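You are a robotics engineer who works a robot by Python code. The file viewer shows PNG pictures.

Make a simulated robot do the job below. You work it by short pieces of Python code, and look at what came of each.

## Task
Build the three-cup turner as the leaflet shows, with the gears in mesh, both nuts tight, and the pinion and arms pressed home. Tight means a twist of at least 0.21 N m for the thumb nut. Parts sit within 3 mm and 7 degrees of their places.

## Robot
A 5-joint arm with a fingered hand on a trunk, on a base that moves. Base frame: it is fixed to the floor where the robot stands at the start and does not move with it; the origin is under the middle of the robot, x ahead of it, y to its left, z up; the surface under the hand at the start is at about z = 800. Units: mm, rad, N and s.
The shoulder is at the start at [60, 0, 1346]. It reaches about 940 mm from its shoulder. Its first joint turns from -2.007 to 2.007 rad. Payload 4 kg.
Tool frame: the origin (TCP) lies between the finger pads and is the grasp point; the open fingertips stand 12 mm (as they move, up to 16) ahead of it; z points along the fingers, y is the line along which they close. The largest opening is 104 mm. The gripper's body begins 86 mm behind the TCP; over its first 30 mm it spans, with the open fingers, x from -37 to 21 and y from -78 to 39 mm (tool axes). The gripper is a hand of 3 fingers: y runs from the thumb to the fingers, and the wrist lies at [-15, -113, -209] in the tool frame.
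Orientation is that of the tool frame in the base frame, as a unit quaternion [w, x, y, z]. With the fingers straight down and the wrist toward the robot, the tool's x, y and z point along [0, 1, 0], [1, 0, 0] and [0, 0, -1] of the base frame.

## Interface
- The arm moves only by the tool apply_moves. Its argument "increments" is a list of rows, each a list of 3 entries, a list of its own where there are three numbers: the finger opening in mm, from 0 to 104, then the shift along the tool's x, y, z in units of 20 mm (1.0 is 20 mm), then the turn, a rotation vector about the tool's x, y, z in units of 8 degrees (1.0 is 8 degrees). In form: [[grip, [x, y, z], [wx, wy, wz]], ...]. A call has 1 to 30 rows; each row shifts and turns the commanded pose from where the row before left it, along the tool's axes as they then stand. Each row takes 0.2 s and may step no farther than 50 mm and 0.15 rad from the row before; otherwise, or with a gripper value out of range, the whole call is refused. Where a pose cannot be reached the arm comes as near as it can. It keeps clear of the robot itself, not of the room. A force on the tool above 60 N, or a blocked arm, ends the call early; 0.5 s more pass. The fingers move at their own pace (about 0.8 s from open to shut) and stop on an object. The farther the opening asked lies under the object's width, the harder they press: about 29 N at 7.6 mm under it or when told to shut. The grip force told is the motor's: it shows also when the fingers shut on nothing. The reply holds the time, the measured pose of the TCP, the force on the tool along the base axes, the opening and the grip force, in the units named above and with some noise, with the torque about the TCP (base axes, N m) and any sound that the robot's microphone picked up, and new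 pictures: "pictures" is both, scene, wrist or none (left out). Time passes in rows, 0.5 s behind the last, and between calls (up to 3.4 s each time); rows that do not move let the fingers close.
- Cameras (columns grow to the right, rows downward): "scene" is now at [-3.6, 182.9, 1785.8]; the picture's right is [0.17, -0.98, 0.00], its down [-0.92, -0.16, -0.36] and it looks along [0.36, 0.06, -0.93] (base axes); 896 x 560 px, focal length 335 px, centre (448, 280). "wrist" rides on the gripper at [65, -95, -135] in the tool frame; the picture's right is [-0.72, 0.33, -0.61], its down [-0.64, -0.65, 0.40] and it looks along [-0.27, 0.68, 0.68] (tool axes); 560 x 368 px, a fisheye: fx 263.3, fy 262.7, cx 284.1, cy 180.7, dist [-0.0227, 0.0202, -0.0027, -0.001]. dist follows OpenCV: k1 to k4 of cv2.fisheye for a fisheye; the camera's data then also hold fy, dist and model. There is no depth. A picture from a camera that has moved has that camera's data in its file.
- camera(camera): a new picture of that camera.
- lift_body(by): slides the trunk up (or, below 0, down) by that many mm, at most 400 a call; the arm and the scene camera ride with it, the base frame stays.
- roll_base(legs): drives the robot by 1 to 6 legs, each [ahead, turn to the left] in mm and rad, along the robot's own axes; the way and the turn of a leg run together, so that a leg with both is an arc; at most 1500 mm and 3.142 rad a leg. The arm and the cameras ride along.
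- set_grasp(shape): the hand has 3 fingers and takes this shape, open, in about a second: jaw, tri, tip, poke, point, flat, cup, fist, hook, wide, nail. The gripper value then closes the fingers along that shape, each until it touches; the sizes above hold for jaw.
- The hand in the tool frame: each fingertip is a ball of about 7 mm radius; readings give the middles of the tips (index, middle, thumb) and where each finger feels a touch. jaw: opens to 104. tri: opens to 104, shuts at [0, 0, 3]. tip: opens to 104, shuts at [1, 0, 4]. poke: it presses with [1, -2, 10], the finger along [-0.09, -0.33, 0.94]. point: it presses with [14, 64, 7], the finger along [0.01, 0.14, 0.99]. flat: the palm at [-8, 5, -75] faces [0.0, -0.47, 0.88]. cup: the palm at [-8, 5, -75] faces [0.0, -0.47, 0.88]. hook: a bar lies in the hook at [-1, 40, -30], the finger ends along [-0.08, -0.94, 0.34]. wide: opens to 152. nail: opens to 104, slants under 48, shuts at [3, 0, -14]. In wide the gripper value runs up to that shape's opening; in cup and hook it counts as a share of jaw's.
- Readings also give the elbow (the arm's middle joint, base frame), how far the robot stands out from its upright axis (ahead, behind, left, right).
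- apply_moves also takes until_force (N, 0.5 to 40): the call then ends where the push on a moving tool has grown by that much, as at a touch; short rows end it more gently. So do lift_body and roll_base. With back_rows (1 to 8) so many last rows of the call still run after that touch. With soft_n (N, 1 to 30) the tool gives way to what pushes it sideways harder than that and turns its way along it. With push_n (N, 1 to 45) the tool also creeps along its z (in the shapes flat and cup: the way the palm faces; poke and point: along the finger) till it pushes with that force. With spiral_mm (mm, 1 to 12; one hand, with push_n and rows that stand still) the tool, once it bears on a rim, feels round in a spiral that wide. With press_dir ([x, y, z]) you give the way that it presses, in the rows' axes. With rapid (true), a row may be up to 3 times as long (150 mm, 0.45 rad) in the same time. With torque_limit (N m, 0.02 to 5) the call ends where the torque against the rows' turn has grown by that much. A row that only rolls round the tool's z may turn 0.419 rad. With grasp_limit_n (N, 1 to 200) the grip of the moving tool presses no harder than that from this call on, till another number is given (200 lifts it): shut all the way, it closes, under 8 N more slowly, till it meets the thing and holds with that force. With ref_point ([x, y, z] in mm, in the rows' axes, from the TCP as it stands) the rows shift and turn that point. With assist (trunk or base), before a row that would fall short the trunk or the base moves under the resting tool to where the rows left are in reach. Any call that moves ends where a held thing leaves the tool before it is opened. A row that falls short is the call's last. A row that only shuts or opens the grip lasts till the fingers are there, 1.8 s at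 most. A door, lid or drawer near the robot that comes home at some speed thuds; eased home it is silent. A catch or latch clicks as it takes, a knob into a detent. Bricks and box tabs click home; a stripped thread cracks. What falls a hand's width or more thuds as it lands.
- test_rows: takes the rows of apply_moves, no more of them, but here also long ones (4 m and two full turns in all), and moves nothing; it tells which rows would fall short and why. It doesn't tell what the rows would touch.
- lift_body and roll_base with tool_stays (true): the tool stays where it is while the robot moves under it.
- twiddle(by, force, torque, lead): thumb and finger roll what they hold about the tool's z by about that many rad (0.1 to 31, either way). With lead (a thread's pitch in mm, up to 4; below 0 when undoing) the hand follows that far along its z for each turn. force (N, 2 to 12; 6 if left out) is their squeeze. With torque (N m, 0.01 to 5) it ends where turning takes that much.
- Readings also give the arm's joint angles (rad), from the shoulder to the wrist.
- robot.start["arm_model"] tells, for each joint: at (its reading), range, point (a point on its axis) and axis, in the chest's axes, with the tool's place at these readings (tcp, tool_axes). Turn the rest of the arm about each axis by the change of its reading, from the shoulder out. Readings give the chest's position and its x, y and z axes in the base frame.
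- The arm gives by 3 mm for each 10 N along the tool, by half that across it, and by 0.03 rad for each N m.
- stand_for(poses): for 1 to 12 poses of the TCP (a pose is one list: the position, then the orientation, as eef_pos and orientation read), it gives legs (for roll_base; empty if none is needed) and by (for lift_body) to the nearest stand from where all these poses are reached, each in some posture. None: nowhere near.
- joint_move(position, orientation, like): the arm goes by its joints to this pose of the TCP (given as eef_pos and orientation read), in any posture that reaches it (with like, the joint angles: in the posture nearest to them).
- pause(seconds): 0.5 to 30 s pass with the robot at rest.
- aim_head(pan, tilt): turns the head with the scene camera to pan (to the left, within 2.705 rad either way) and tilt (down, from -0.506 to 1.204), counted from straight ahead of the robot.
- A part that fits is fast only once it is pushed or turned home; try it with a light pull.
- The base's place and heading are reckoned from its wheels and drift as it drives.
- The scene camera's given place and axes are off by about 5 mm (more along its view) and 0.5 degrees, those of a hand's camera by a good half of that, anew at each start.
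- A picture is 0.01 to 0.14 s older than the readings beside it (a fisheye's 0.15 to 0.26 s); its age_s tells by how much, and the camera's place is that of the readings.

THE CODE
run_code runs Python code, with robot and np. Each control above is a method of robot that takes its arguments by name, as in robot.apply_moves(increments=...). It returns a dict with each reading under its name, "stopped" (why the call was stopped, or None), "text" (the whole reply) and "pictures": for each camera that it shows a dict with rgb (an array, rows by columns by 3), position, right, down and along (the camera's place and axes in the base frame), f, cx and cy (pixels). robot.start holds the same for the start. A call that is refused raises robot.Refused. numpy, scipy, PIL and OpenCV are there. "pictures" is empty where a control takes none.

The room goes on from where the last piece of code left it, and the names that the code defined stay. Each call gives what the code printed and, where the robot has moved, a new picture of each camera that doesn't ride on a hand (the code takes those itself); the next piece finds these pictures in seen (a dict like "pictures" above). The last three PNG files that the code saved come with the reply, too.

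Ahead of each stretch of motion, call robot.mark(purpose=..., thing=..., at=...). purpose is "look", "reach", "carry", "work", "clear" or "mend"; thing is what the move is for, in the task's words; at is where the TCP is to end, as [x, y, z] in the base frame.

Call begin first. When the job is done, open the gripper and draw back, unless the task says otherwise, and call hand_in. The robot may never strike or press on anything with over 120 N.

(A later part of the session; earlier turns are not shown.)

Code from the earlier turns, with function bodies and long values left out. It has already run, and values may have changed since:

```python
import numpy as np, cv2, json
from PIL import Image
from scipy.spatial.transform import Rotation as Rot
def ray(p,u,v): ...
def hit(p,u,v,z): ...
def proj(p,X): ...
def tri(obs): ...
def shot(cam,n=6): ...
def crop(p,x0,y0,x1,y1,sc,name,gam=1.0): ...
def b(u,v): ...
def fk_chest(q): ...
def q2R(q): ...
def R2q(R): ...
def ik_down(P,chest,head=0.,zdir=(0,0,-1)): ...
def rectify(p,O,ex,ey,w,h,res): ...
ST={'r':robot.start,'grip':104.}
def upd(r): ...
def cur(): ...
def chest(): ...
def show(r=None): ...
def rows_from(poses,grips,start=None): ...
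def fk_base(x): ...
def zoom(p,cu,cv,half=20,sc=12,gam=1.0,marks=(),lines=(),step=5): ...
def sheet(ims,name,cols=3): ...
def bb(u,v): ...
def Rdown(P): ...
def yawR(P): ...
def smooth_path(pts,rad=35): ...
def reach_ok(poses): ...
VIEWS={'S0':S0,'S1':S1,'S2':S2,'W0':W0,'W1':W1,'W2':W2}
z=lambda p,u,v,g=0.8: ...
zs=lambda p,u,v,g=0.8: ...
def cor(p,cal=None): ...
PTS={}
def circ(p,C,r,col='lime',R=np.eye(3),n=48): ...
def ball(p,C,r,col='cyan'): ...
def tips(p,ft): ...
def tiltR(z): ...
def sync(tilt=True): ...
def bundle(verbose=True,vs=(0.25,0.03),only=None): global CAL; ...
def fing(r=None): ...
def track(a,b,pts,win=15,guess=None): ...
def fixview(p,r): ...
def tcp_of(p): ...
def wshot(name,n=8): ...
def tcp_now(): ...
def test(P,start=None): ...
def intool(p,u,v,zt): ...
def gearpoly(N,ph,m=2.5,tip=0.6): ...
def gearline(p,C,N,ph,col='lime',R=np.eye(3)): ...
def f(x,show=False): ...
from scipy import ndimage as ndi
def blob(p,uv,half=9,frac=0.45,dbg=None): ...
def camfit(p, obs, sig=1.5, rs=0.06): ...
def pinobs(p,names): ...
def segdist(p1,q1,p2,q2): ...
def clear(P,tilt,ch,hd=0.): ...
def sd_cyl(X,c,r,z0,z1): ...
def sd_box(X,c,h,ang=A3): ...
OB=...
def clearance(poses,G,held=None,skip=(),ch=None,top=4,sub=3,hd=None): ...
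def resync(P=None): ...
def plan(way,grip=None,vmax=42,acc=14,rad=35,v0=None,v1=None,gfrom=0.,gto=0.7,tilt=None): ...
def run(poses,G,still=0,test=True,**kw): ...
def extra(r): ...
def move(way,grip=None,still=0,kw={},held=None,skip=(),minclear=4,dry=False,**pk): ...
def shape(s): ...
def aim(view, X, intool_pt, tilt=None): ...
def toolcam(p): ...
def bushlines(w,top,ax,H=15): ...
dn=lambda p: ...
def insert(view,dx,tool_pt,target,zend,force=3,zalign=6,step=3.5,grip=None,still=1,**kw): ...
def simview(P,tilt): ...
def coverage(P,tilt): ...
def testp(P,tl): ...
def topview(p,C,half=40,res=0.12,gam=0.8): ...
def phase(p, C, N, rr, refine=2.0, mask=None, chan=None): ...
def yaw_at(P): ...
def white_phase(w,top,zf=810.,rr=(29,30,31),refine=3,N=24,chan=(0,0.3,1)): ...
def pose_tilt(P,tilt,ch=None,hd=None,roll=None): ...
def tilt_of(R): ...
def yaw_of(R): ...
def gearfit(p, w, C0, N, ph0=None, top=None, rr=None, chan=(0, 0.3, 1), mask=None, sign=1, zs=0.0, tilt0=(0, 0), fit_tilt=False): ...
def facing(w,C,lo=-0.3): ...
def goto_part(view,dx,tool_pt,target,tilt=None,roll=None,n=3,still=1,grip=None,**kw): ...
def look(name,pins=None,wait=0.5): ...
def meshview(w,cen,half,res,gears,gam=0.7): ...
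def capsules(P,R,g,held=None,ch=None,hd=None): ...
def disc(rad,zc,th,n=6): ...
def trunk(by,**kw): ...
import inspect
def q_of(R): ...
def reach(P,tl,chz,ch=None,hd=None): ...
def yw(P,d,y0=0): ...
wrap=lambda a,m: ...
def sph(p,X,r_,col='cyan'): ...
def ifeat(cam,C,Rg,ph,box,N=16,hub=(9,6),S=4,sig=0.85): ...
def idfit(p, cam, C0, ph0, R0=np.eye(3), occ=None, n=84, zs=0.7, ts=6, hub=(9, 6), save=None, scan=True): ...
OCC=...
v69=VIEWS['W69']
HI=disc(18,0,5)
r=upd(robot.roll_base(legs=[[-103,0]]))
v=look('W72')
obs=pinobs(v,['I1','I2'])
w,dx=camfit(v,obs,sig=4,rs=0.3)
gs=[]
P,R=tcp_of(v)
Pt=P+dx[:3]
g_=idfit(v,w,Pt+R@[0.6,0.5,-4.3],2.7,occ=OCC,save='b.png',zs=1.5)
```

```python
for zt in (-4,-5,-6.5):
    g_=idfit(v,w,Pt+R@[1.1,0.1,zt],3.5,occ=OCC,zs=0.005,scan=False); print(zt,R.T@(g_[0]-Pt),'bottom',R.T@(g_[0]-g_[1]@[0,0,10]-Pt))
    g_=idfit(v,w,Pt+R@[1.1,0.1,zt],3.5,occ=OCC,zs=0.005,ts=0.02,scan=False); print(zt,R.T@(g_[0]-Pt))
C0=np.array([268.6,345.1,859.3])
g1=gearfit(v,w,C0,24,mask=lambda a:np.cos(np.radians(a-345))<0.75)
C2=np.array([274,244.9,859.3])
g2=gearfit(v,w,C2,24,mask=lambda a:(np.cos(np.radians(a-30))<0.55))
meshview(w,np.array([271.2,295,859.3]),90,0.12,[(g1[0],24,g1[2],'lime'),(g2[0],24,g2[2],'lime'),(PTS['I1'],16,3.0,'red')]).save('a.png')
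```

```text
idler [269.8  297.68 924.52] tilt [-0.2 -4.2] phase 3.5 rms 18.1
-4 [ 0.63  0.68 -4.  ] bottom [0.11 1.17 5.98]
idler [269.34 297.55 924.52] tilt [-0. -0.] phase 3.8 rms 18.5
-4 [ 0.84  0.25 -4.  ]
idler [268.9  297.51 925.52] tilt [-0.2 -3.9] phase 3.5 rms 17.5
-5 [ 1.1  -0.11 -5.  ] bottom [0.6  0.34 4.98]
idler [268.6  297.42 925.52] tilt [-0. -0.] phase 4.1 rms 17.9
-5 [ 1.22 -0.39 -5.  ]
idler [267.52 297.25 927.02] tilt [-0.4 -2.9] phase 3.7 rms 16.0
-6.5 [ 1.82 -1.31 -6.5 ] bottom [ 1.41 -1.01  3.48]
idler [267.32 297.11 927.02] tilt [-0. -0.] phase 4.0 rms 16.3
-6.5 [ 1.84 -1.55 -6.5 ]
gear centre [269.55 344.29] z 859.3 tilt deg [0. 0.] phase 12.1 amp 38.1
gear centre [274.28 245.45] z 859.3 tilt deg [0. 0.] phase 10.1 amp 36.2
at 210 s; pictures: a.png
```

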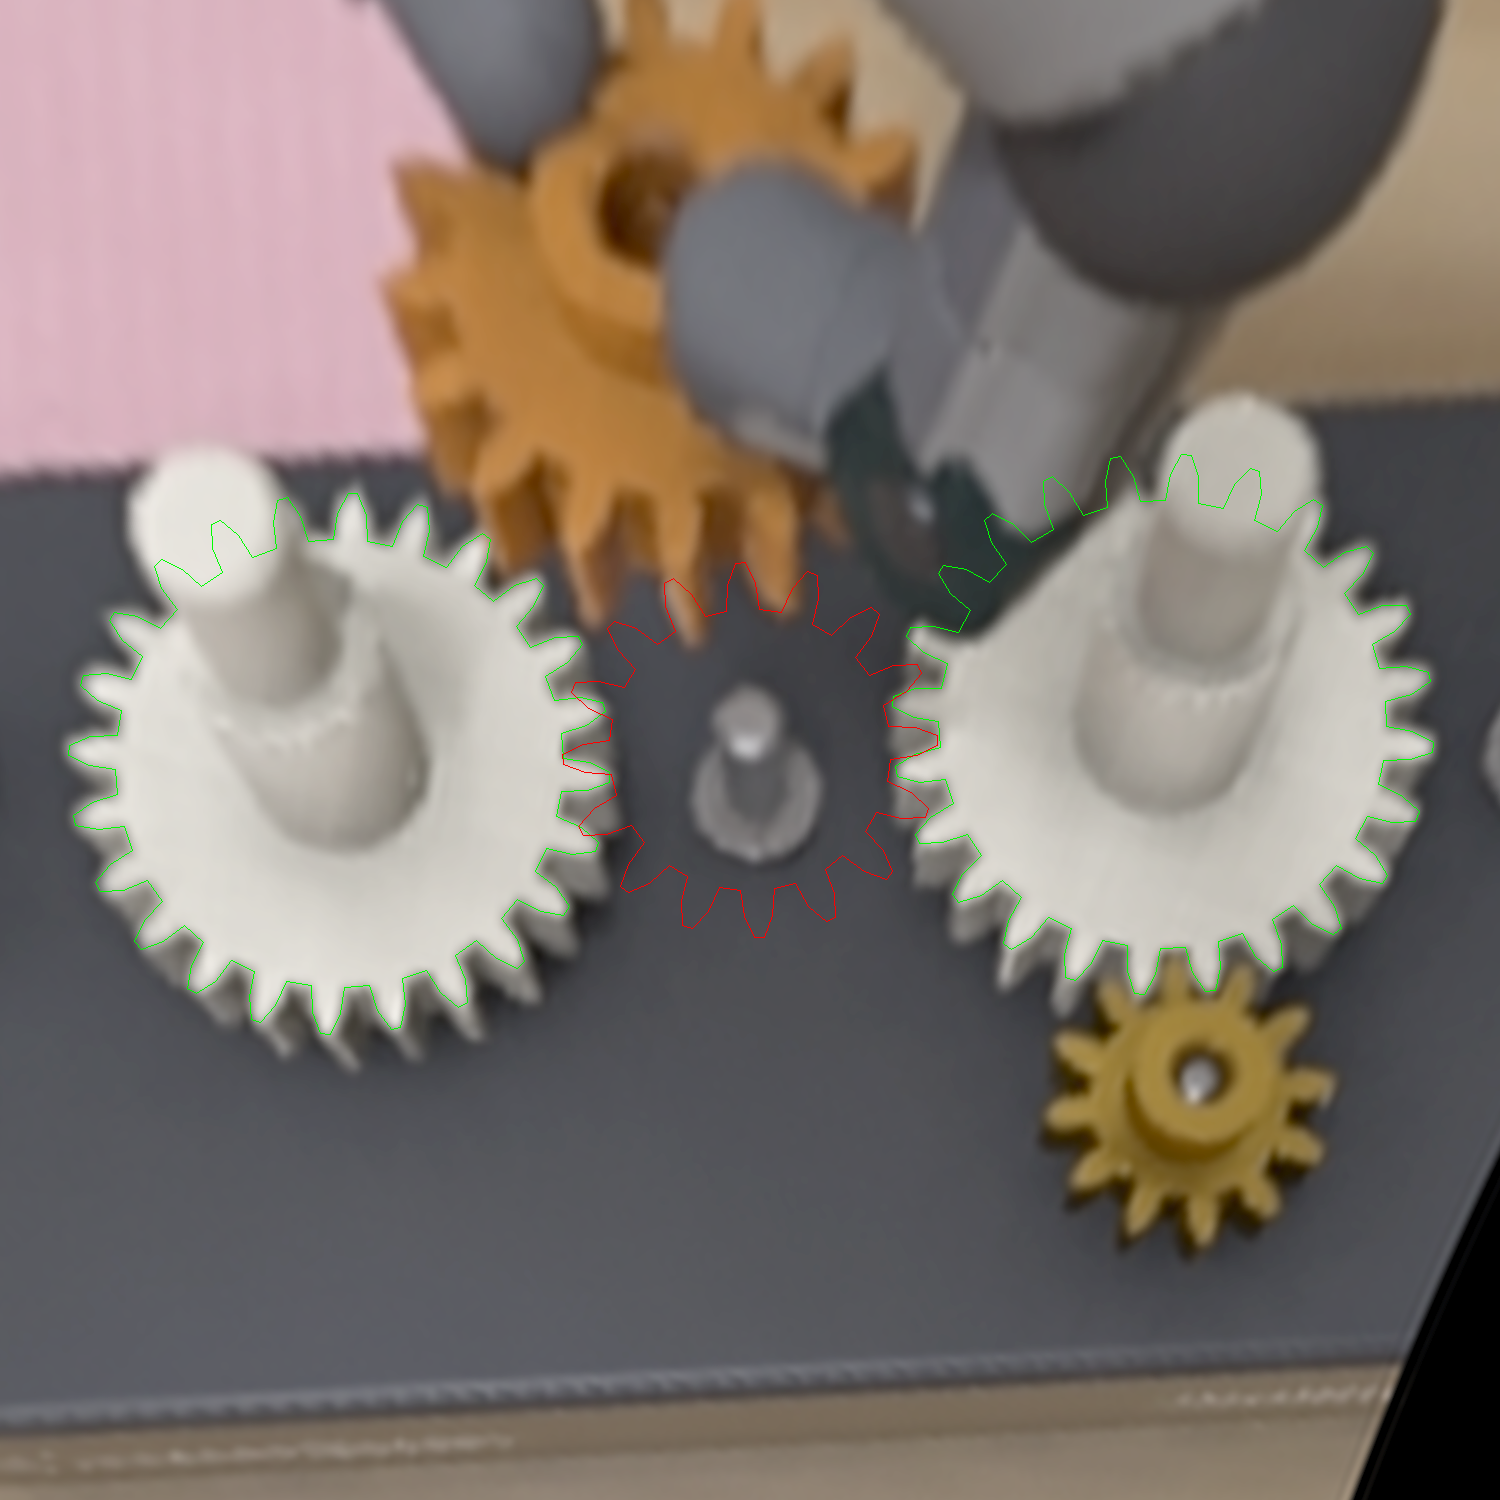

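```python
IB=np.array([0.7,0.2,5.0]); GR=R.T@Rot.from_rotvec(np.radians([-0.2,-3.0,0])).as_matrix()@Rot.from_euler('z',np.radians(3.6)).as_matrix()
E=R@pose_tilt(ST['cmd'][0],ST['tilt'],roll=0).T
for tl,ro in [(0,0),(-1.5,5),(-1.5,6),(-1.5,7)]:
    G_=E@pose_tilt([271,295,870],tl,roll=ro)@GR
    print(tl,ro,'axis',np.degrees(G_[:2,2]),'phase',np.degrees(np.arctan2(G_[1,0],G_[0,0])))
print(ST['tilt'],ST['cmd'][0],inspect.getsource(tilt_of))
def mesh_need(Cw,phw,Ci):
    a=np.degrees(np.arctan2(Ci[1]-Cw[1],Ci[0]-Cw[0])); g=a+wrap(phw+7.5-a,15); X=np.array(Cw[:2])+30*np.array([np.cos(np.radians(g)),np.sin(np.radians(g))])
    return wrap(np.degrees(np.arctan2(X[1]-Ci[1],X[0]-Ci[0])),22.5)
print(mesh_need(g1[0],g1[2],PTS['I1']),mesh_need(g2[0],g2[2],PTS['I1']))
goto_part(v,dx,IB,[271.2,295.0,867.5],tilt=-1.5,roll=6.3,n=7,still=3); fing()
v=wshot('W73'); w=cor(v)
Image.fromarray(v['rgb']).resize((1120,736),Image.LANCZOS).save('a.png')
```

```text
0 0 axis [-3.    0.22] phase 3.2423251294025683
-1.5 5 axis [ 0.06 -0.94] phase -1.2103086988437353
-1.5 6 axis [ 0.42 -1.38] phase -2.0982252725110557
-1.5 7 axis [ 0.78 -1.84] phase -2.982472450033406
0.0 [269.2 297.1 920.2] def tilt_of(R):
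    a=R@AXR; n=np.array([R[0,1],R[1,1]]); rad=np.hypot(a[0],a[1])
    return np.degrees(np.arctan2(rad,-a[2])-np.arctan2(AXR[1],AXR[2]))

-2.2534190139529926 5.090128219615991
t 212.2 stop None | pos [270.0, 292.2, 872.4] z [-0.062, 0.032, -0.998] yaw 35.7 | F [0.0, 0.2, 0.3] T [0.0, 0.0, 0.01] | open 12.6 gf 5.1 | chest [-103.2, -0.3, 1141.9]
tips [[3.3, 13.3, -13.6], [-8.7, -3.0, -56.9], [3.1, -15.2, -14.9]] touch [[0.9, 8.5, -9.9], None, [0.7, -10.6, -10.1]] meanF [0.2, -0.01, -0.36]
at 212 s; pictures: scene, a.png
```

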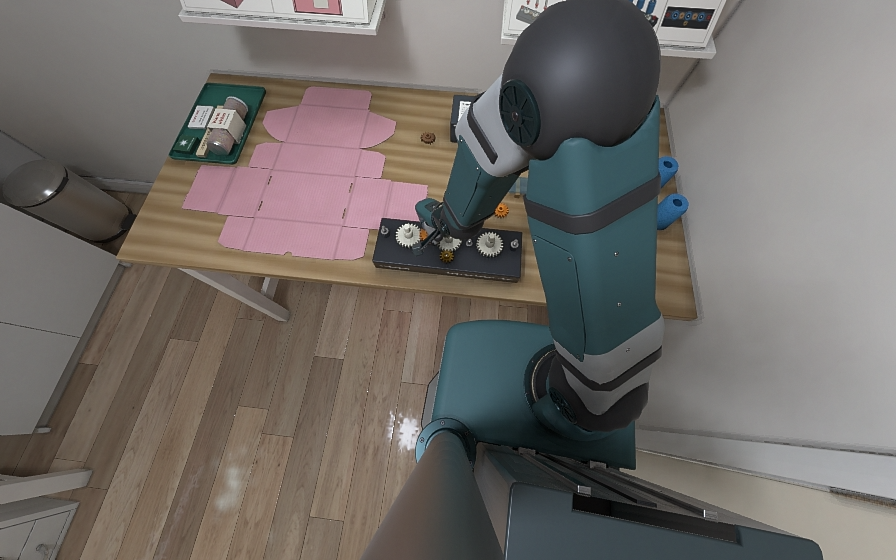

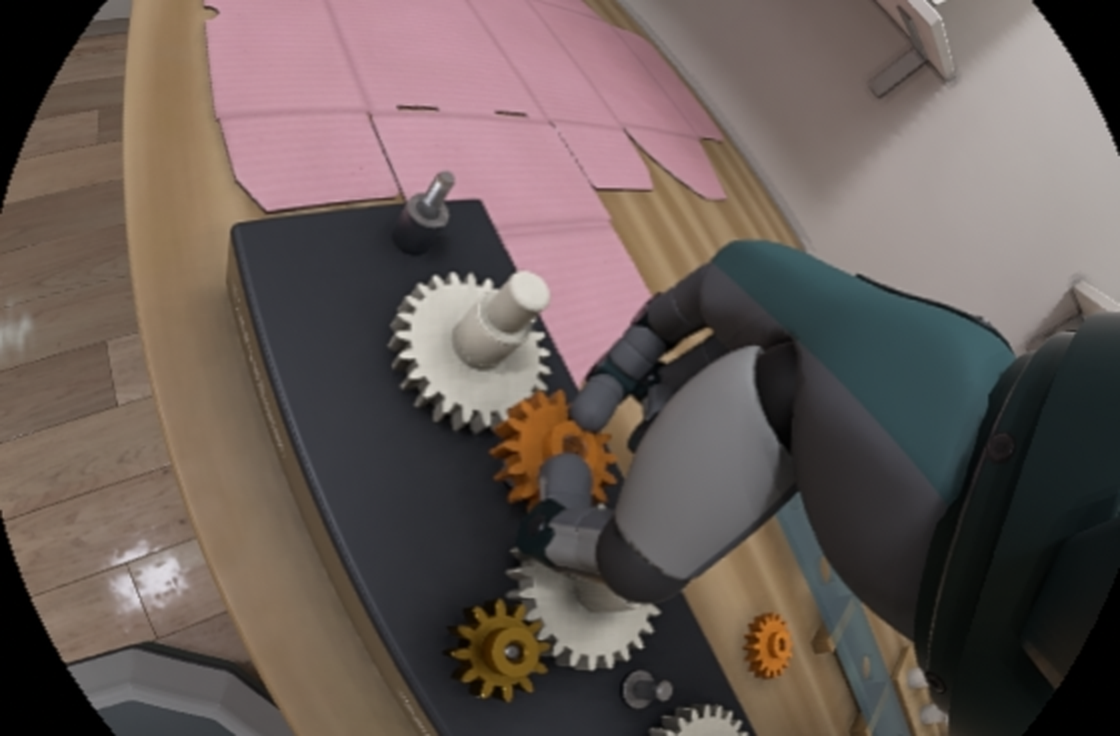

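```python
v72=VIEWS['W72']; w72,_=camfit(v72,pinobs(v72,['I1','I2']),sig=4,rs=0.3)
gg=gearfit(v,cor(v),g1[0],24,mask=lambda a:np.cos(np.radians(a-290))<0.6)
obs=pinobs(v,['I2'])+[(g1[0],proj(cor(v),gg[0]))]
w,dx=camfit(v,obs,sig=2,rs=0.1)
P,R=tcp_of(v); Pt=P+dx[:3]
g_=idfit(v,w,Pt+R@[1.1,0.1,-5],-2,occ=OCC,zs=0.005,save='b.png'); bt=g_[0]-g_[1]@[0,0,10]; print(R.T@(g_[0]-Pt),'bottom',bt,R.T@(bt-Pt))
g_=idfit(v,w,Pt+R@[1.1,0.1,-5],-2,occ=OCC,zs=0.3,scan=False); bt=g_[0]-g_[1]@[0,0,10]; print(R.T@(g_[0]-Pt),'bottom',bt,R.T@(bt-Pt))
```

```text
I1 [239.89 248.17] 8.2; I2 [283.53 351.03] 8.0; cam shift [ 0.08  0.3   0.08  0.04 -0.   -0.05] res px [ 0. -0. -0.  0.]
gear centre [267.78 342.99] z 859.3 tilt deg [0. 0.] phase 12.2 amp 38.5
I2 [331.63 344.98] 8.9; cam shift [ 1.21  1.04  0.43  0.05 -0.01 -0.05] res px [-0.1  0.1  0.1 -0.1]
idler [270.93 293.9  877.98] tilt [ 2.  -2.7] phase 20.4 rms 19.0
[ 1.03 -0.05 -5.  ] bottom [271.4  294.26 868.  ] [0.43 0.86 4.94]
idler [270.57 293.89 878.42] tilt [ 1.9 -2.5] phase 20.4 rms 18.9
[ 1.25 -0.36 -5.42] bottom [271.01 294.21 868.43] [0.65 0.5  4.53]
at 212 s; pictures: b.png
```

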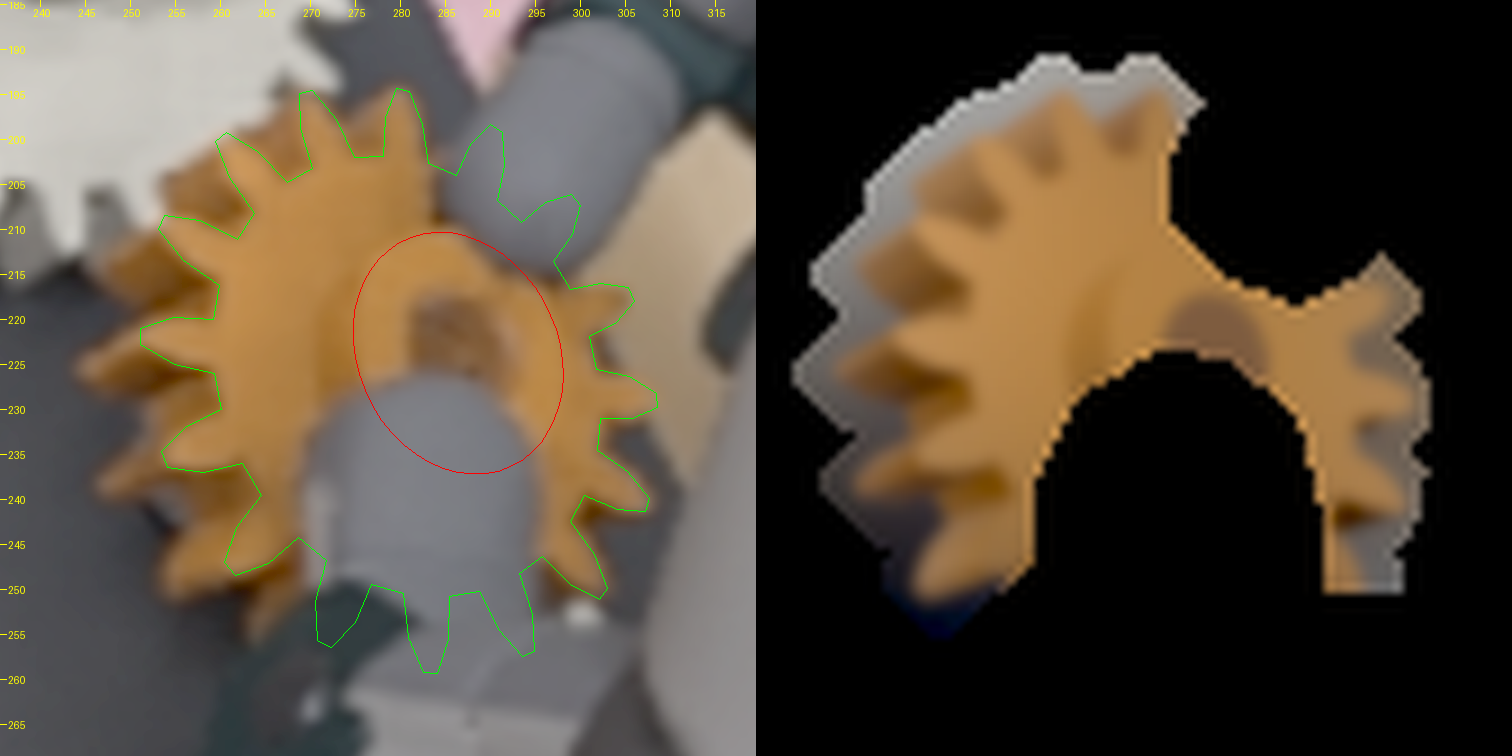

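```python
IB=np.array([0.55,0.65,4.75]); print(ST['tilt'],ST['roll'])
r=insert(v,dx,IB,[271.2,295.0,863.9],849,force=2.5,zalign=1.5,step=2.5,still=1); fing()
v=look('W74')
gg=gearfit(v,cor(v),g1[0],24,mask=lambda a:np.cos(np.radians(a-290))<0.6)
obs=pinobs(v,['I2'])+[(g1[0],proj(cor(v),gg[0]))]
w,dx=camfit(v,obs,sig=2,rs=0.1)
P,R=tcp_of(v); Pt=P+dx[:3]; print(Pt)
g_=idfit(v,w,Pt+R@[1.1,0.1,-6],-2,occ=OCC,zs=0.3,save='b.png',scan=False); bt=g_[0]-g_[1]@[0,0,10]; print(R.T@(g_[0]-Pt),'bottom',bt,R.T@(bt-Pt))
```

```text
-1.5 6.3
bore [271.18 294.23 868.2 ] delta [ 0.02  0.77 -4.3 ]
t 214.4 stop stopped in row 8: the force on the tool changed by as much as was asked; the commanded pose now lies on the row's line, as far along as the tool got | pos [272.2, 293.4, 855.9] z [-0.062, 0.032, -0.998] yaw 35.7 | F [0.6, -2.0, 1.1] T [0.06, 0.03, 0.0] | open 12.7 gf 5.4 | chest [-103.2, -0.5, 1141.9]
   >> stopped in row 8: the force on the tool changed by as much as was asked; the commanded pose now lies on the row's line, as far along as the tool got
tips [[3.3, 13.3, -13.6], [-8.7, -3.0, -56.9], [2.0, -14.6, -15.0]] touch [[-0.2, 7.0, -9.1], None, [0.0, -10.7, -8.0]] meanF None
t 214.9 stop None | pos [272.1, 293.4, 855.9] z [-0.062, 0.032, -0.998] yaw 35.7 | F [0.9, -2.7, 0.5] T [0.02, 0.0, 0.01] | open 12.7 gf 5.3 | chest [-103.2, -0.5, 1141.9]
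gear centre [268.8  342.69] z 859.3 tilt deg [0. 0.] phase 12.9 amp 34.8
I2 [348.01 347.8 ] 9.4; cam shift [ 0.05  1.27  0.52  0.07 -0.   -0.08] res px [-0.2  0.1  0.2 -0.1]
[272.02 294.87 856.56]
idler [272.13 295.11 861.03] tilt [-1.  -8.9] phase 21.5 rms 18.6
[ 0.42  0.08 -4.45] bottom [273.68 294.94 851.15] [-1.24  1.56  5.3 ]
at 215 s; pictures: scene, b.png
```

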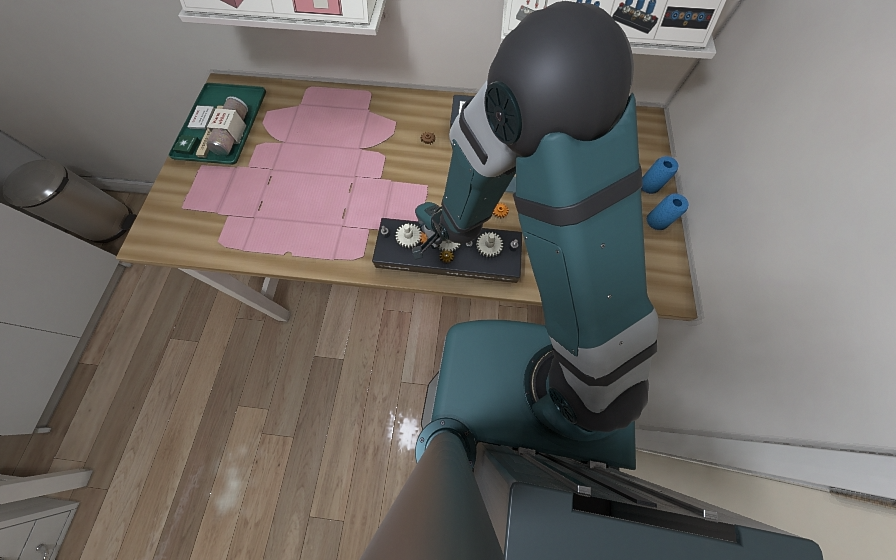

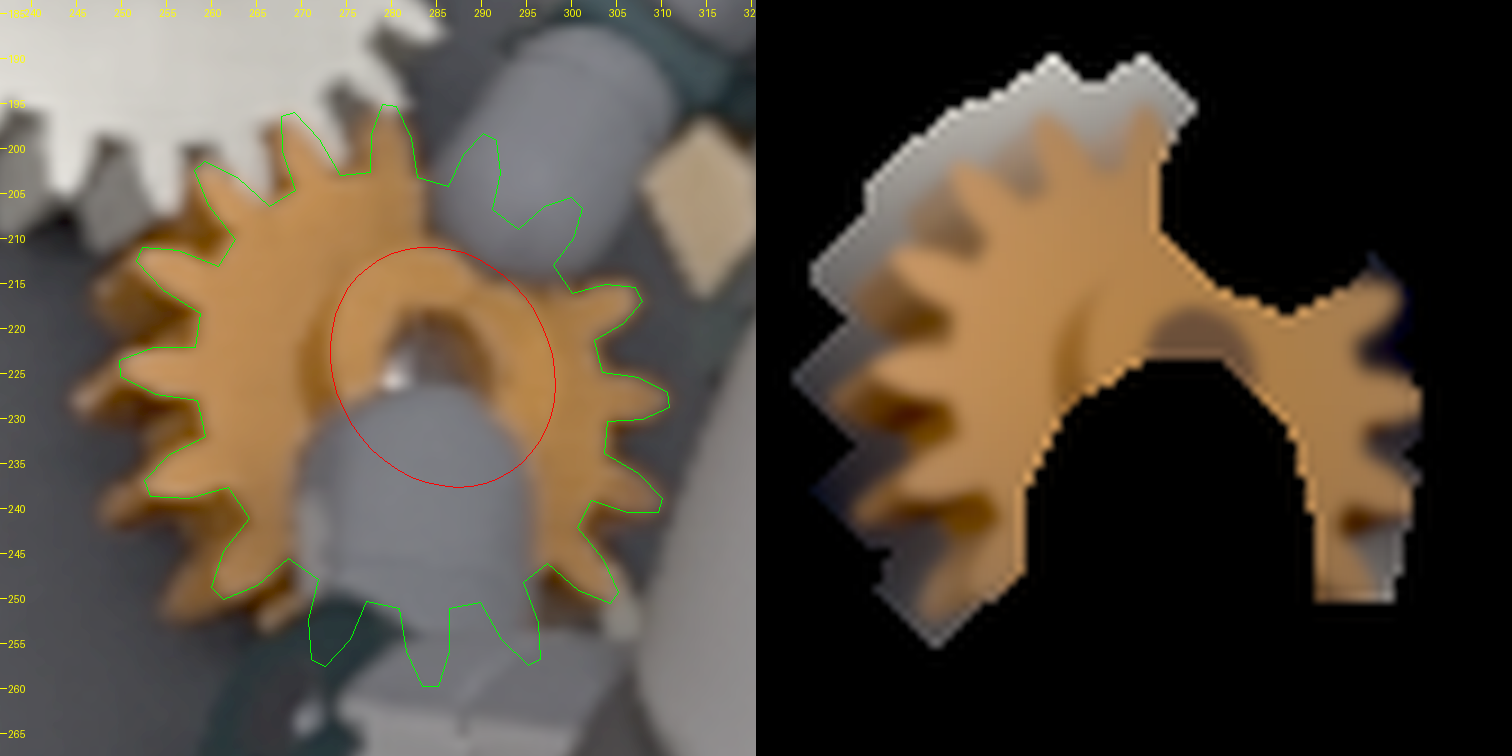

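```python
Image.fromarray((255*(v['rgb'][120:368,180:400]/255.)**0.7).astype(np.uint8)).resize((1100,1240),Image.LANCZOS).save('a.png')
g2n=gearfit(v,w,g2[0],24,mask=lambda a:np.cos(np.radians(a-235))>0.3)
print(ST['r']['text'])
```

```text
gear centre [274.04 245.8 ] z 859.3 tilt deg [0. 0.] phase 11.5 amp 34.1
clock: 214.9
eef_pos: [272.1, 293.4, 855.9]
orientation: [-0.035, 0.456, 0.889, 0.0]
contact_force: [0.9, -2.7, 0.5]
mean force: [0.53, -1.46, 0.71]
ft_torque: [0.02, 0.0, 0.01]
opening: 12.7
gripper_force: 5.3
shape: nail
fingertips: [[3.3, 13.3, -13.6], [-8.7, -3.0, -56.9], [2.0, -14.6, -15.0]]
touch: [[0.2, 7.7, -10.0], -, [0.4, -9.6, -7.4]]
joint angles: [-0.709, 0.564, 0.0, 2.374, 0.0, -0.414, 0.106]
elbow: [119.7, 139.3, 1407.9]
trunk travel left (down, up): [-654.0, 336.0]
robot x, y, heading: [-103.2, 0.9, 0.001]
stands out: [427.0, 286.0, 334.0, 326.0]
chest position: [-103.2, -0.5, 1141.9]
chest axes: [[1.0, 0.0012, -0.0001], [-0.0012, 1.0, 0.0], [0.0001, 0.0, 1.0]]
head pan, tilt: [0.173, 1.201]
at 215 s; pictures: a.png
```

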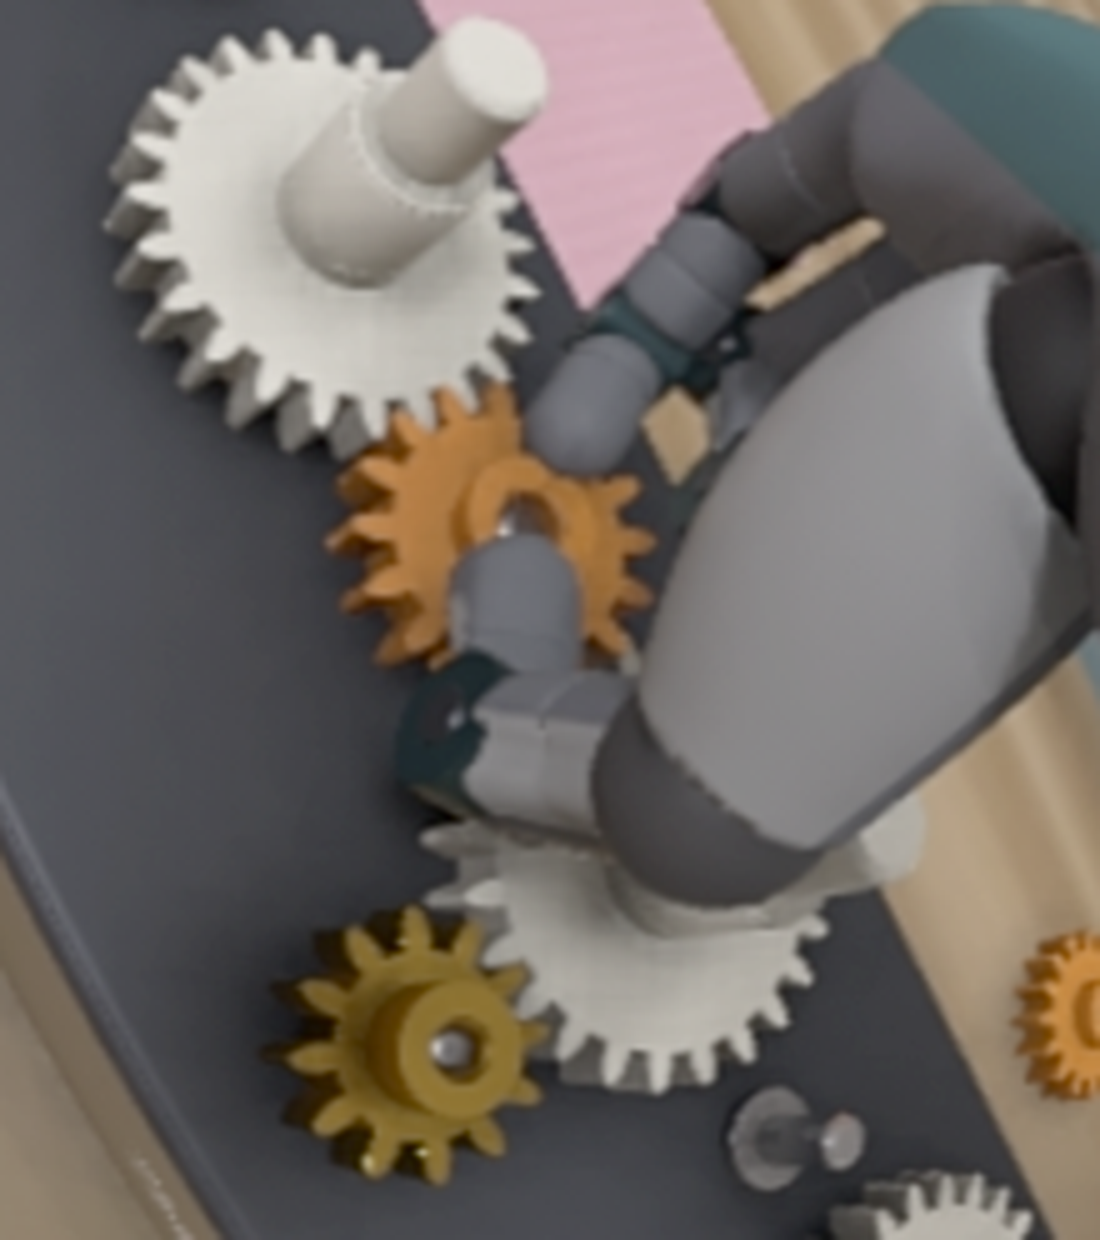

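```python
robot.mark(purpose='clear',thing='orange idler',at=[272,294,920])
r=run([ST['cmd']],[23],still=1)
Pc=ST['cmd'][0]
robot.mark(purpose='reach',thing='near orange idler',at=[414,127,803])
OB['i1']=('c',(271.2,295),22.5,850,860); del OB['or1']
ST['roll']=0.
poses,G=plan([(Pc[0],Pc[1],900,-1.5),(330,275,925,0),(405,160,890,0),(412,126,838,0)],23,rad=22,vmax=36)
poses=[(p_,pose_tilt(p_,tilt_of(R_),roll=6.3*max(0,1-max(0,k-1)/4))) for k,(p_,R_) in enumerate(poses)]
print([p_.round(0).tolist() for p_,_ in poses])
c=clearance(poses,G,skip=('i1','g1d','g2d','pins','bushes','base'))
assert c>4
r=run(poses,G,still=3)
v=wshot('W75'); w=cor(v); fing()
Image.fromarray(v['rgb']).resize((1120,736),Image.LANCZOS).save('a.png')
OCC0=[[(264,275),(264,240),(272,231),(285,229),(300,237),(300,275)],[(250,275),(256,257),(270,254),(270,275)]]
OR1=idfit(v,w,[414,127.4,810],11.6,occ=OCC0,n=76,hub=(9,5.5),save='b.png',zs=0.02,ts=0.05,scan=False)
```

```text
t 216.4 stop None | pos [272.2, 293.6, 855.7] z [-0.062, 0.032, -0.998] yaw 35.7 | F [-0.6, -0.1, -0.2] T [-0.02, 0.0, 0.0] | open 23.0 gf 0.0 | chest [-103.2, -0.3, 1141.9]
[[272.0, 293.0, 865.0], [274.0, 293.0, 888.0], [297.0, 285.0, 911.0], [327.0, 273.0, 921.0], [349.0, 246.0, 916.0], [367.0, 218.0, 908.0], [386.0, 189.0, 899.0], [403.0, 161.0, 887.0], [409.0, 141.0, 861.0], [411.0, 130.0, 844.0], [412.0, 126.0, 838.0]]
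clear: [('g2', (11, 'thumb2', [272.0, 293.0, 862.0])), ('pinion', (18, 'thumb2', [272.0, 293.0, 859.0])), ('g1', (21, 'idx', [272.0, 293.0, 865.0])), ('plate', (39, 'mid', [412.0, 126.0, 838.0]))]
t 219.3 stop None | pos [411.2, 127.0, 838.3] z [-0.002, 0.004, -1.0] yaw 13.4 | F [0.3, 0.3, 0.2] T [-0.01, -0.01, -0.02] | open 23.1 gf 0.1 | chest [-103.2, -0.4, 1141.9]
tips [[1.6, 19.4, -14.2], [-9.4, -3.9, -47.0], [2.0, -19.9, -15.3]] touch None meanF [0.19, -0.1, -0.24]
idler [411.21 126.21 810.  ] tilt [-0.  0.] phase 11.3 rms 6.1
at 219 s; pictures: scene, a.png, b.png
```

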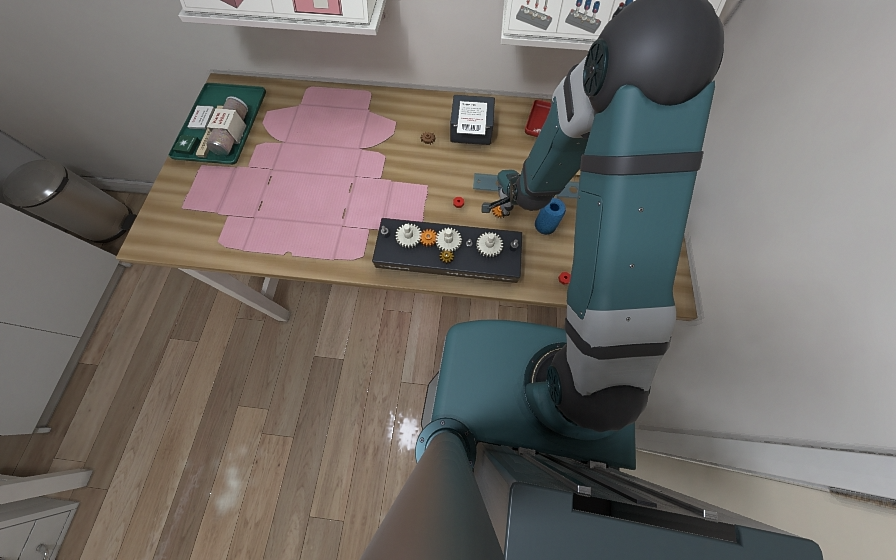

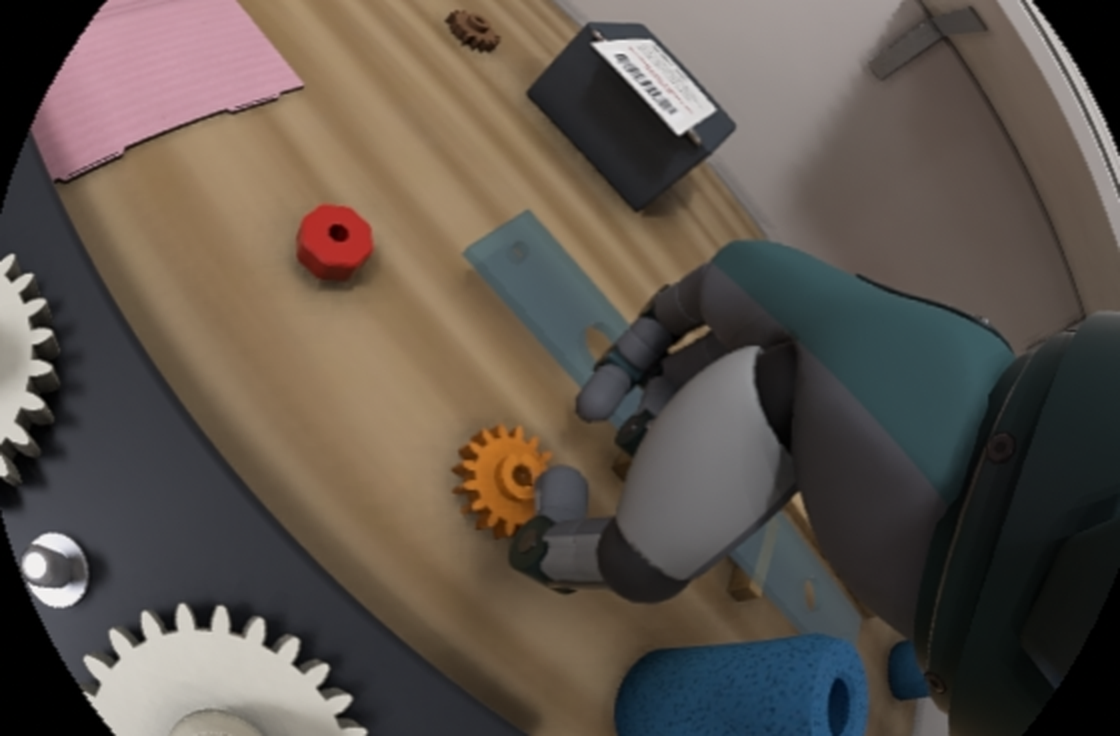

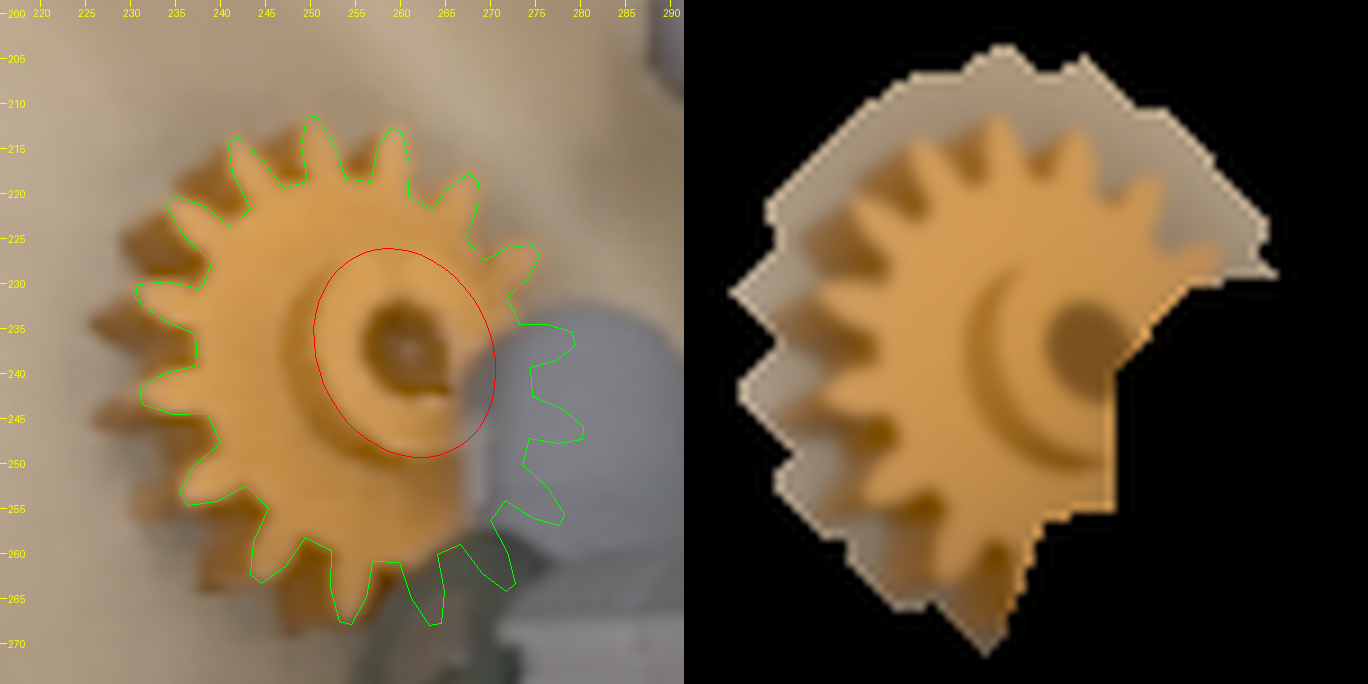

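```python
A=aim(v,OR1[0],(1.2,0.1,-3.0)); print(A)
r=move([(A[0],A[1],A[2]+14),A],grip=23,still=1,rad=8,vmax=12,acc=7)
v=wshot('W76'); w=cor(v); P,R=tcp_of(v)
OCC1=[[(264,275),(264,238),(272,230),(282,228),(296,236),(296,256),(320,256),(320,275)],[(250,275),(256,257),(270,253),(270,275)],[(286,209),(286,198),(296,182),(320,175),(320,200),(309,203),(303,211),(296,212)],[(307,200),(330,200),(330,260),(305,260),(309,235)]]
g_=idfit(v,w,OR1[0],11.3,occ=OCC1,hub=(9,5.5),zs=0.02,ts=0.05,scan=False,save='a.png'); e=R.T@(g_[0]-P); print(e)
if np.hypot(e[0]-1.2,e[1]-0.1)<1.3:
    r=run([ST['cmd']]*5,[23]*5,push_n=3,test=False); fing()
    r=run([ST['cmd']]*5,[0]*5,push_n=3,grasp_limit_n=5,test=False); fing()
    robot.mark(purpose='carry',thing='second orange idler onto its pin',at=[277,195,854])
    Pc=ST['cmd'][0]
    r=run([(Pc+[0,0,k],pose_tilt(Pc,0)) for k in(8,16,26)],[0]*3,still=2); fing()
    v=wshot('W77'); w=cor(v); P,R=tcp_of(v)
    g_=idfit(v,w,P+R@[1.1,0.1,-5],11.3,occ=OCC,hub=(9,5.5),zs=0.05,save='b.png'); print(R.T@(g_[0]-P))
```

```text
[412.28 123.96 806.74]
clear: [('plate', (19, 'mid', [412.0, 124.0, 807.0])), ('g3', (30, 'cam', [412.0, 124.0, 807.0])), ('base', (35, 'thumb2', [412.0, 124.0, 808.0])), ('foam1', (49, 'roll', [412.0, 124.0, 807.0]))]
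t 220.6 stop None | pos [411.2, 123.4, 807.0] z [-0.002, 0.001, -1.0] yaw 13.2 | F [0.2, 0.8, 0.5] T [0.0, 0.01, -0.01] | open 23.1 gf 0.1 | chest [-103.2, -0.4, 1141.9]
idler [411.04 125.65 809.99] tilt [-0. -0.] phase 11.5 rms 7.0
[ 2.12  0.31 -2.89]
t 221.9 stop None | pos [411.0, 124.9, 802.8] z [-0.002, 0.001, -1.0] yaw 13.2 | F [0.0, -0.8, 1.9] T [-0.01, -0.01, 0.01] | open 23.4 gf 0.0 | chest [-103.3, -0.4, 1141.9]
tips [[2.2, 17.4, -13.4], [-9.4, -3.9, -47.0], [2.0, -19.9, -15.3]] touch [[6.0, 13.8, -7.6], None, None] meanF [0.12, 0.03, 0.38]
t 223.5 stop None | pos [410.1, 125.1, 803.5] z [-0.002, 0.001, -1.0] yaw 13.2 | F [-1.6, 0.3, 1.8] T [0.05, -0.02, 0.0] | open 13.7 gf 5.1 | chest [-103.5, -0.4, 1141.9]
tips [[3.2, 12.3, -14.7], [-8.8, -3.7, -55.4], [2.3, -14.0, -14.9]] touch [[2.1, 8.4, -10.8], None, [2.0, -9.7, -12.2]] meanF [-0.34, -0.01, 2.58]
t 224.8 stop None | pos [411.1, 123.3, 826.7] z [-0.002, 0.001, -1.0] yaw 13.2 | F [-0.6, -0.3, 0.7] T [-0.01, 0.0, 0.0] | open 13.3 gf 4.9 | chest [-103.3, -0.4, 1141.9]
tips [[3.2, 12.3, -14.7], [-9.8, -4.0, -56.3], [2.3, -14.0, -14.9]] touch [[1.8, 7.0, -11.4], None, [2.5, -8.9, -10.8]] meanF [-0.13, 0.17, -0.66]
idler [410.98 125.1  831.73] tilt [-0.3 -1.6] phase 12.5 rms 7.2
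[ 1.68  0.37 -4.99]
at 225 s; pictures: scene, a.png, b.png
```

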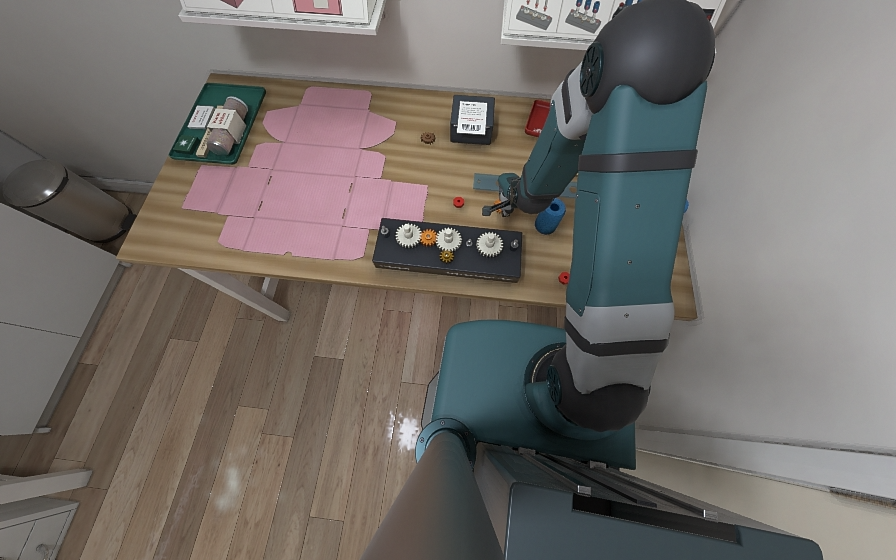

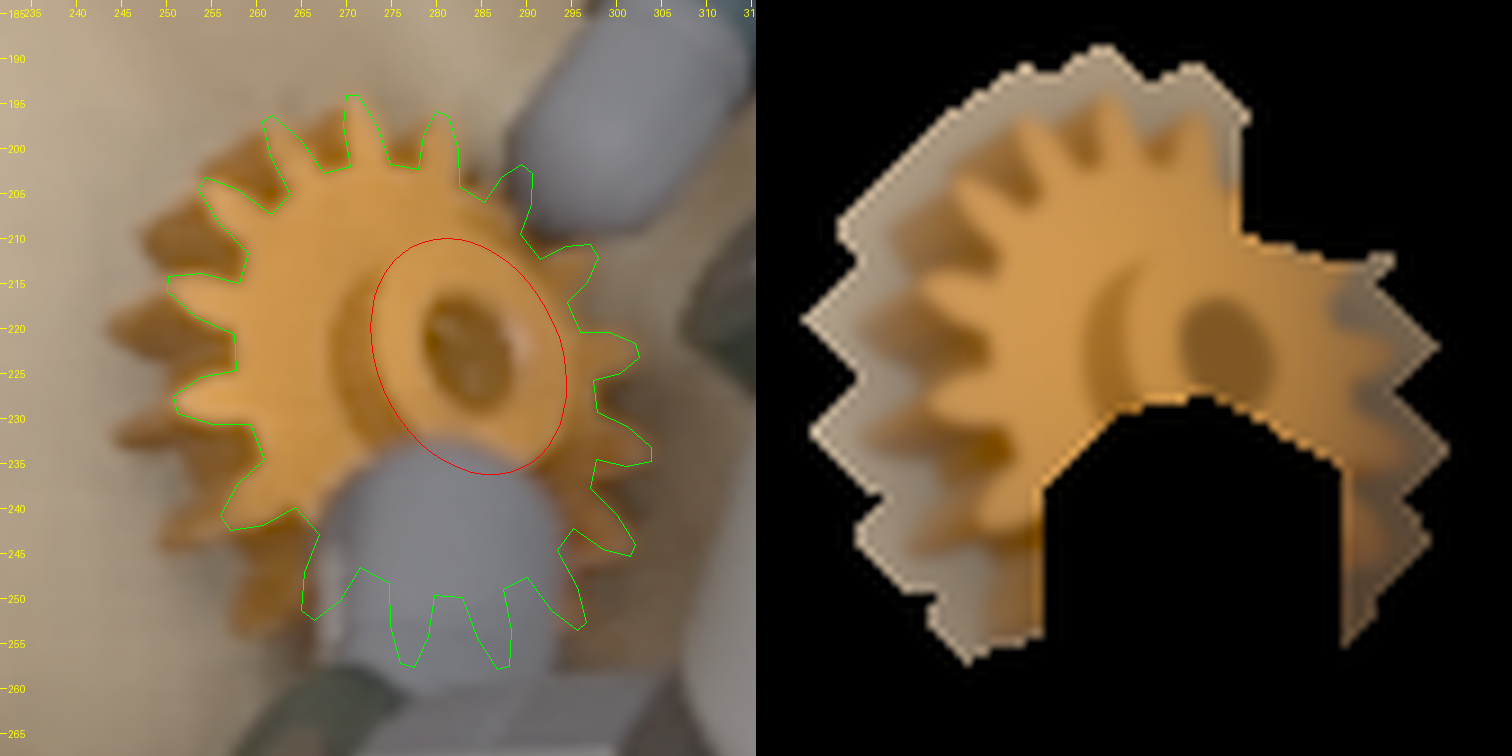

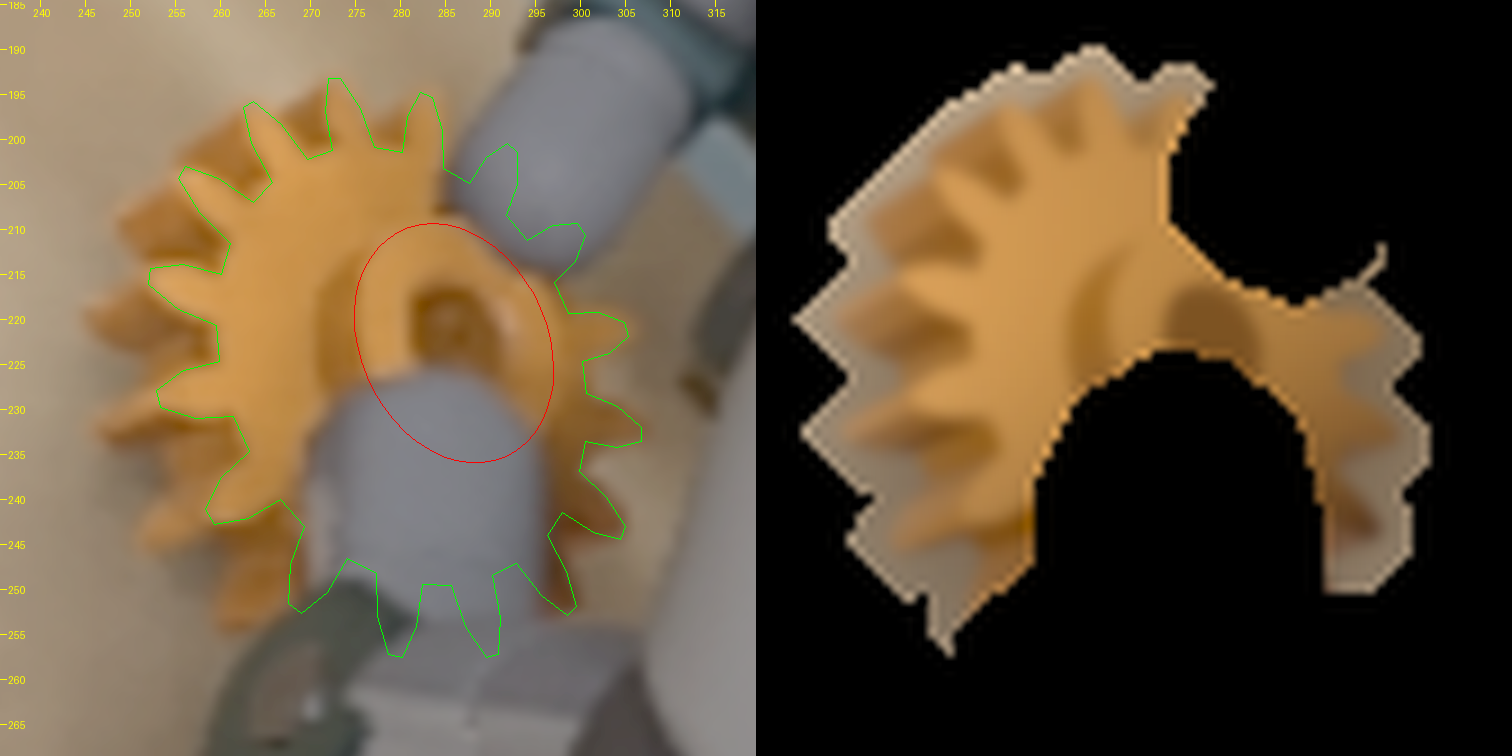

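```python
r=move([(410,126,885),(333.5,195.5,922)],held=HI,rad=30,vmax=34,acc=11); fing()
r=upd(robot.roll_base(legs=[[-57,0]])); show(); extra(r)
v=look('W78'); resync(); fing()
obs=pinobs(v,['I2'])
Image.fromarray(v['rgb']).resize((1120,736),Image.LANCZOS).save('a.png')
```

```text
clear: [('plate', (35, 'held', [410.0, 125.0, 832.0])), ('base', (46, 'thumb2', [410.0, 125.0, 832.0])), ('g3', (47, 'held', [337.0, 192.0, 920.0])), ('g2', (49, 'held', [334.0, 196.0, 922.0]))]
t 226.7 stop None | pos [334.9, 194.3, 920.8] z [-0.005, -0.004, -1.0] yaw 25.3 | F [0.5, -0.3, 0.4] T [0.0, 0.01, 0.01] | open 13.3 gf 5.3 | chest [-103.3, -0.4, 1141.9]
tips [[3.2, 12.3, -14.7], [-9.8, -4.0, -56.3], [2.3, -14.0, -14.9]] touch [[0.6, 7.6, -9.9], None, [1.6, -8.1, -10.6]] meanF None
t 227.9 stop None | pos [276.6, 194.9, 919.8] z [-0.001, -0.002, -1.0] yaw 25.3 | F [-0.6, -0.6, -0.9] T [0.02, -0.01, -0.01] | open 13.3 gf 5.3 | chest [-162.3, -0.1, 1140.9]
t 228.4 stop None | pos [277.6, 195.0, 919.7] z [-0.001, -0.002, -1.0] yaw 25.3 | F [0.8, -0.3, -0.4] T [0.0, -0.05, 0.05] | open 13.4 gf 5.2 | chest [-160.2, -0.1, 1141.6]
tips [[3.2, 12.3, -14.7], [-9.0, -2.7, -56.7], [1.8, -14.7, -14.4]] touch [[1.3, 8.1, -9.6], None, [2.7, -9.3, -11.0]] meanF [0.24, -0.17, -0.09]
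I2 [236.51 247.49] 8.7;
at 228 s; pictures: scene, a.png
```

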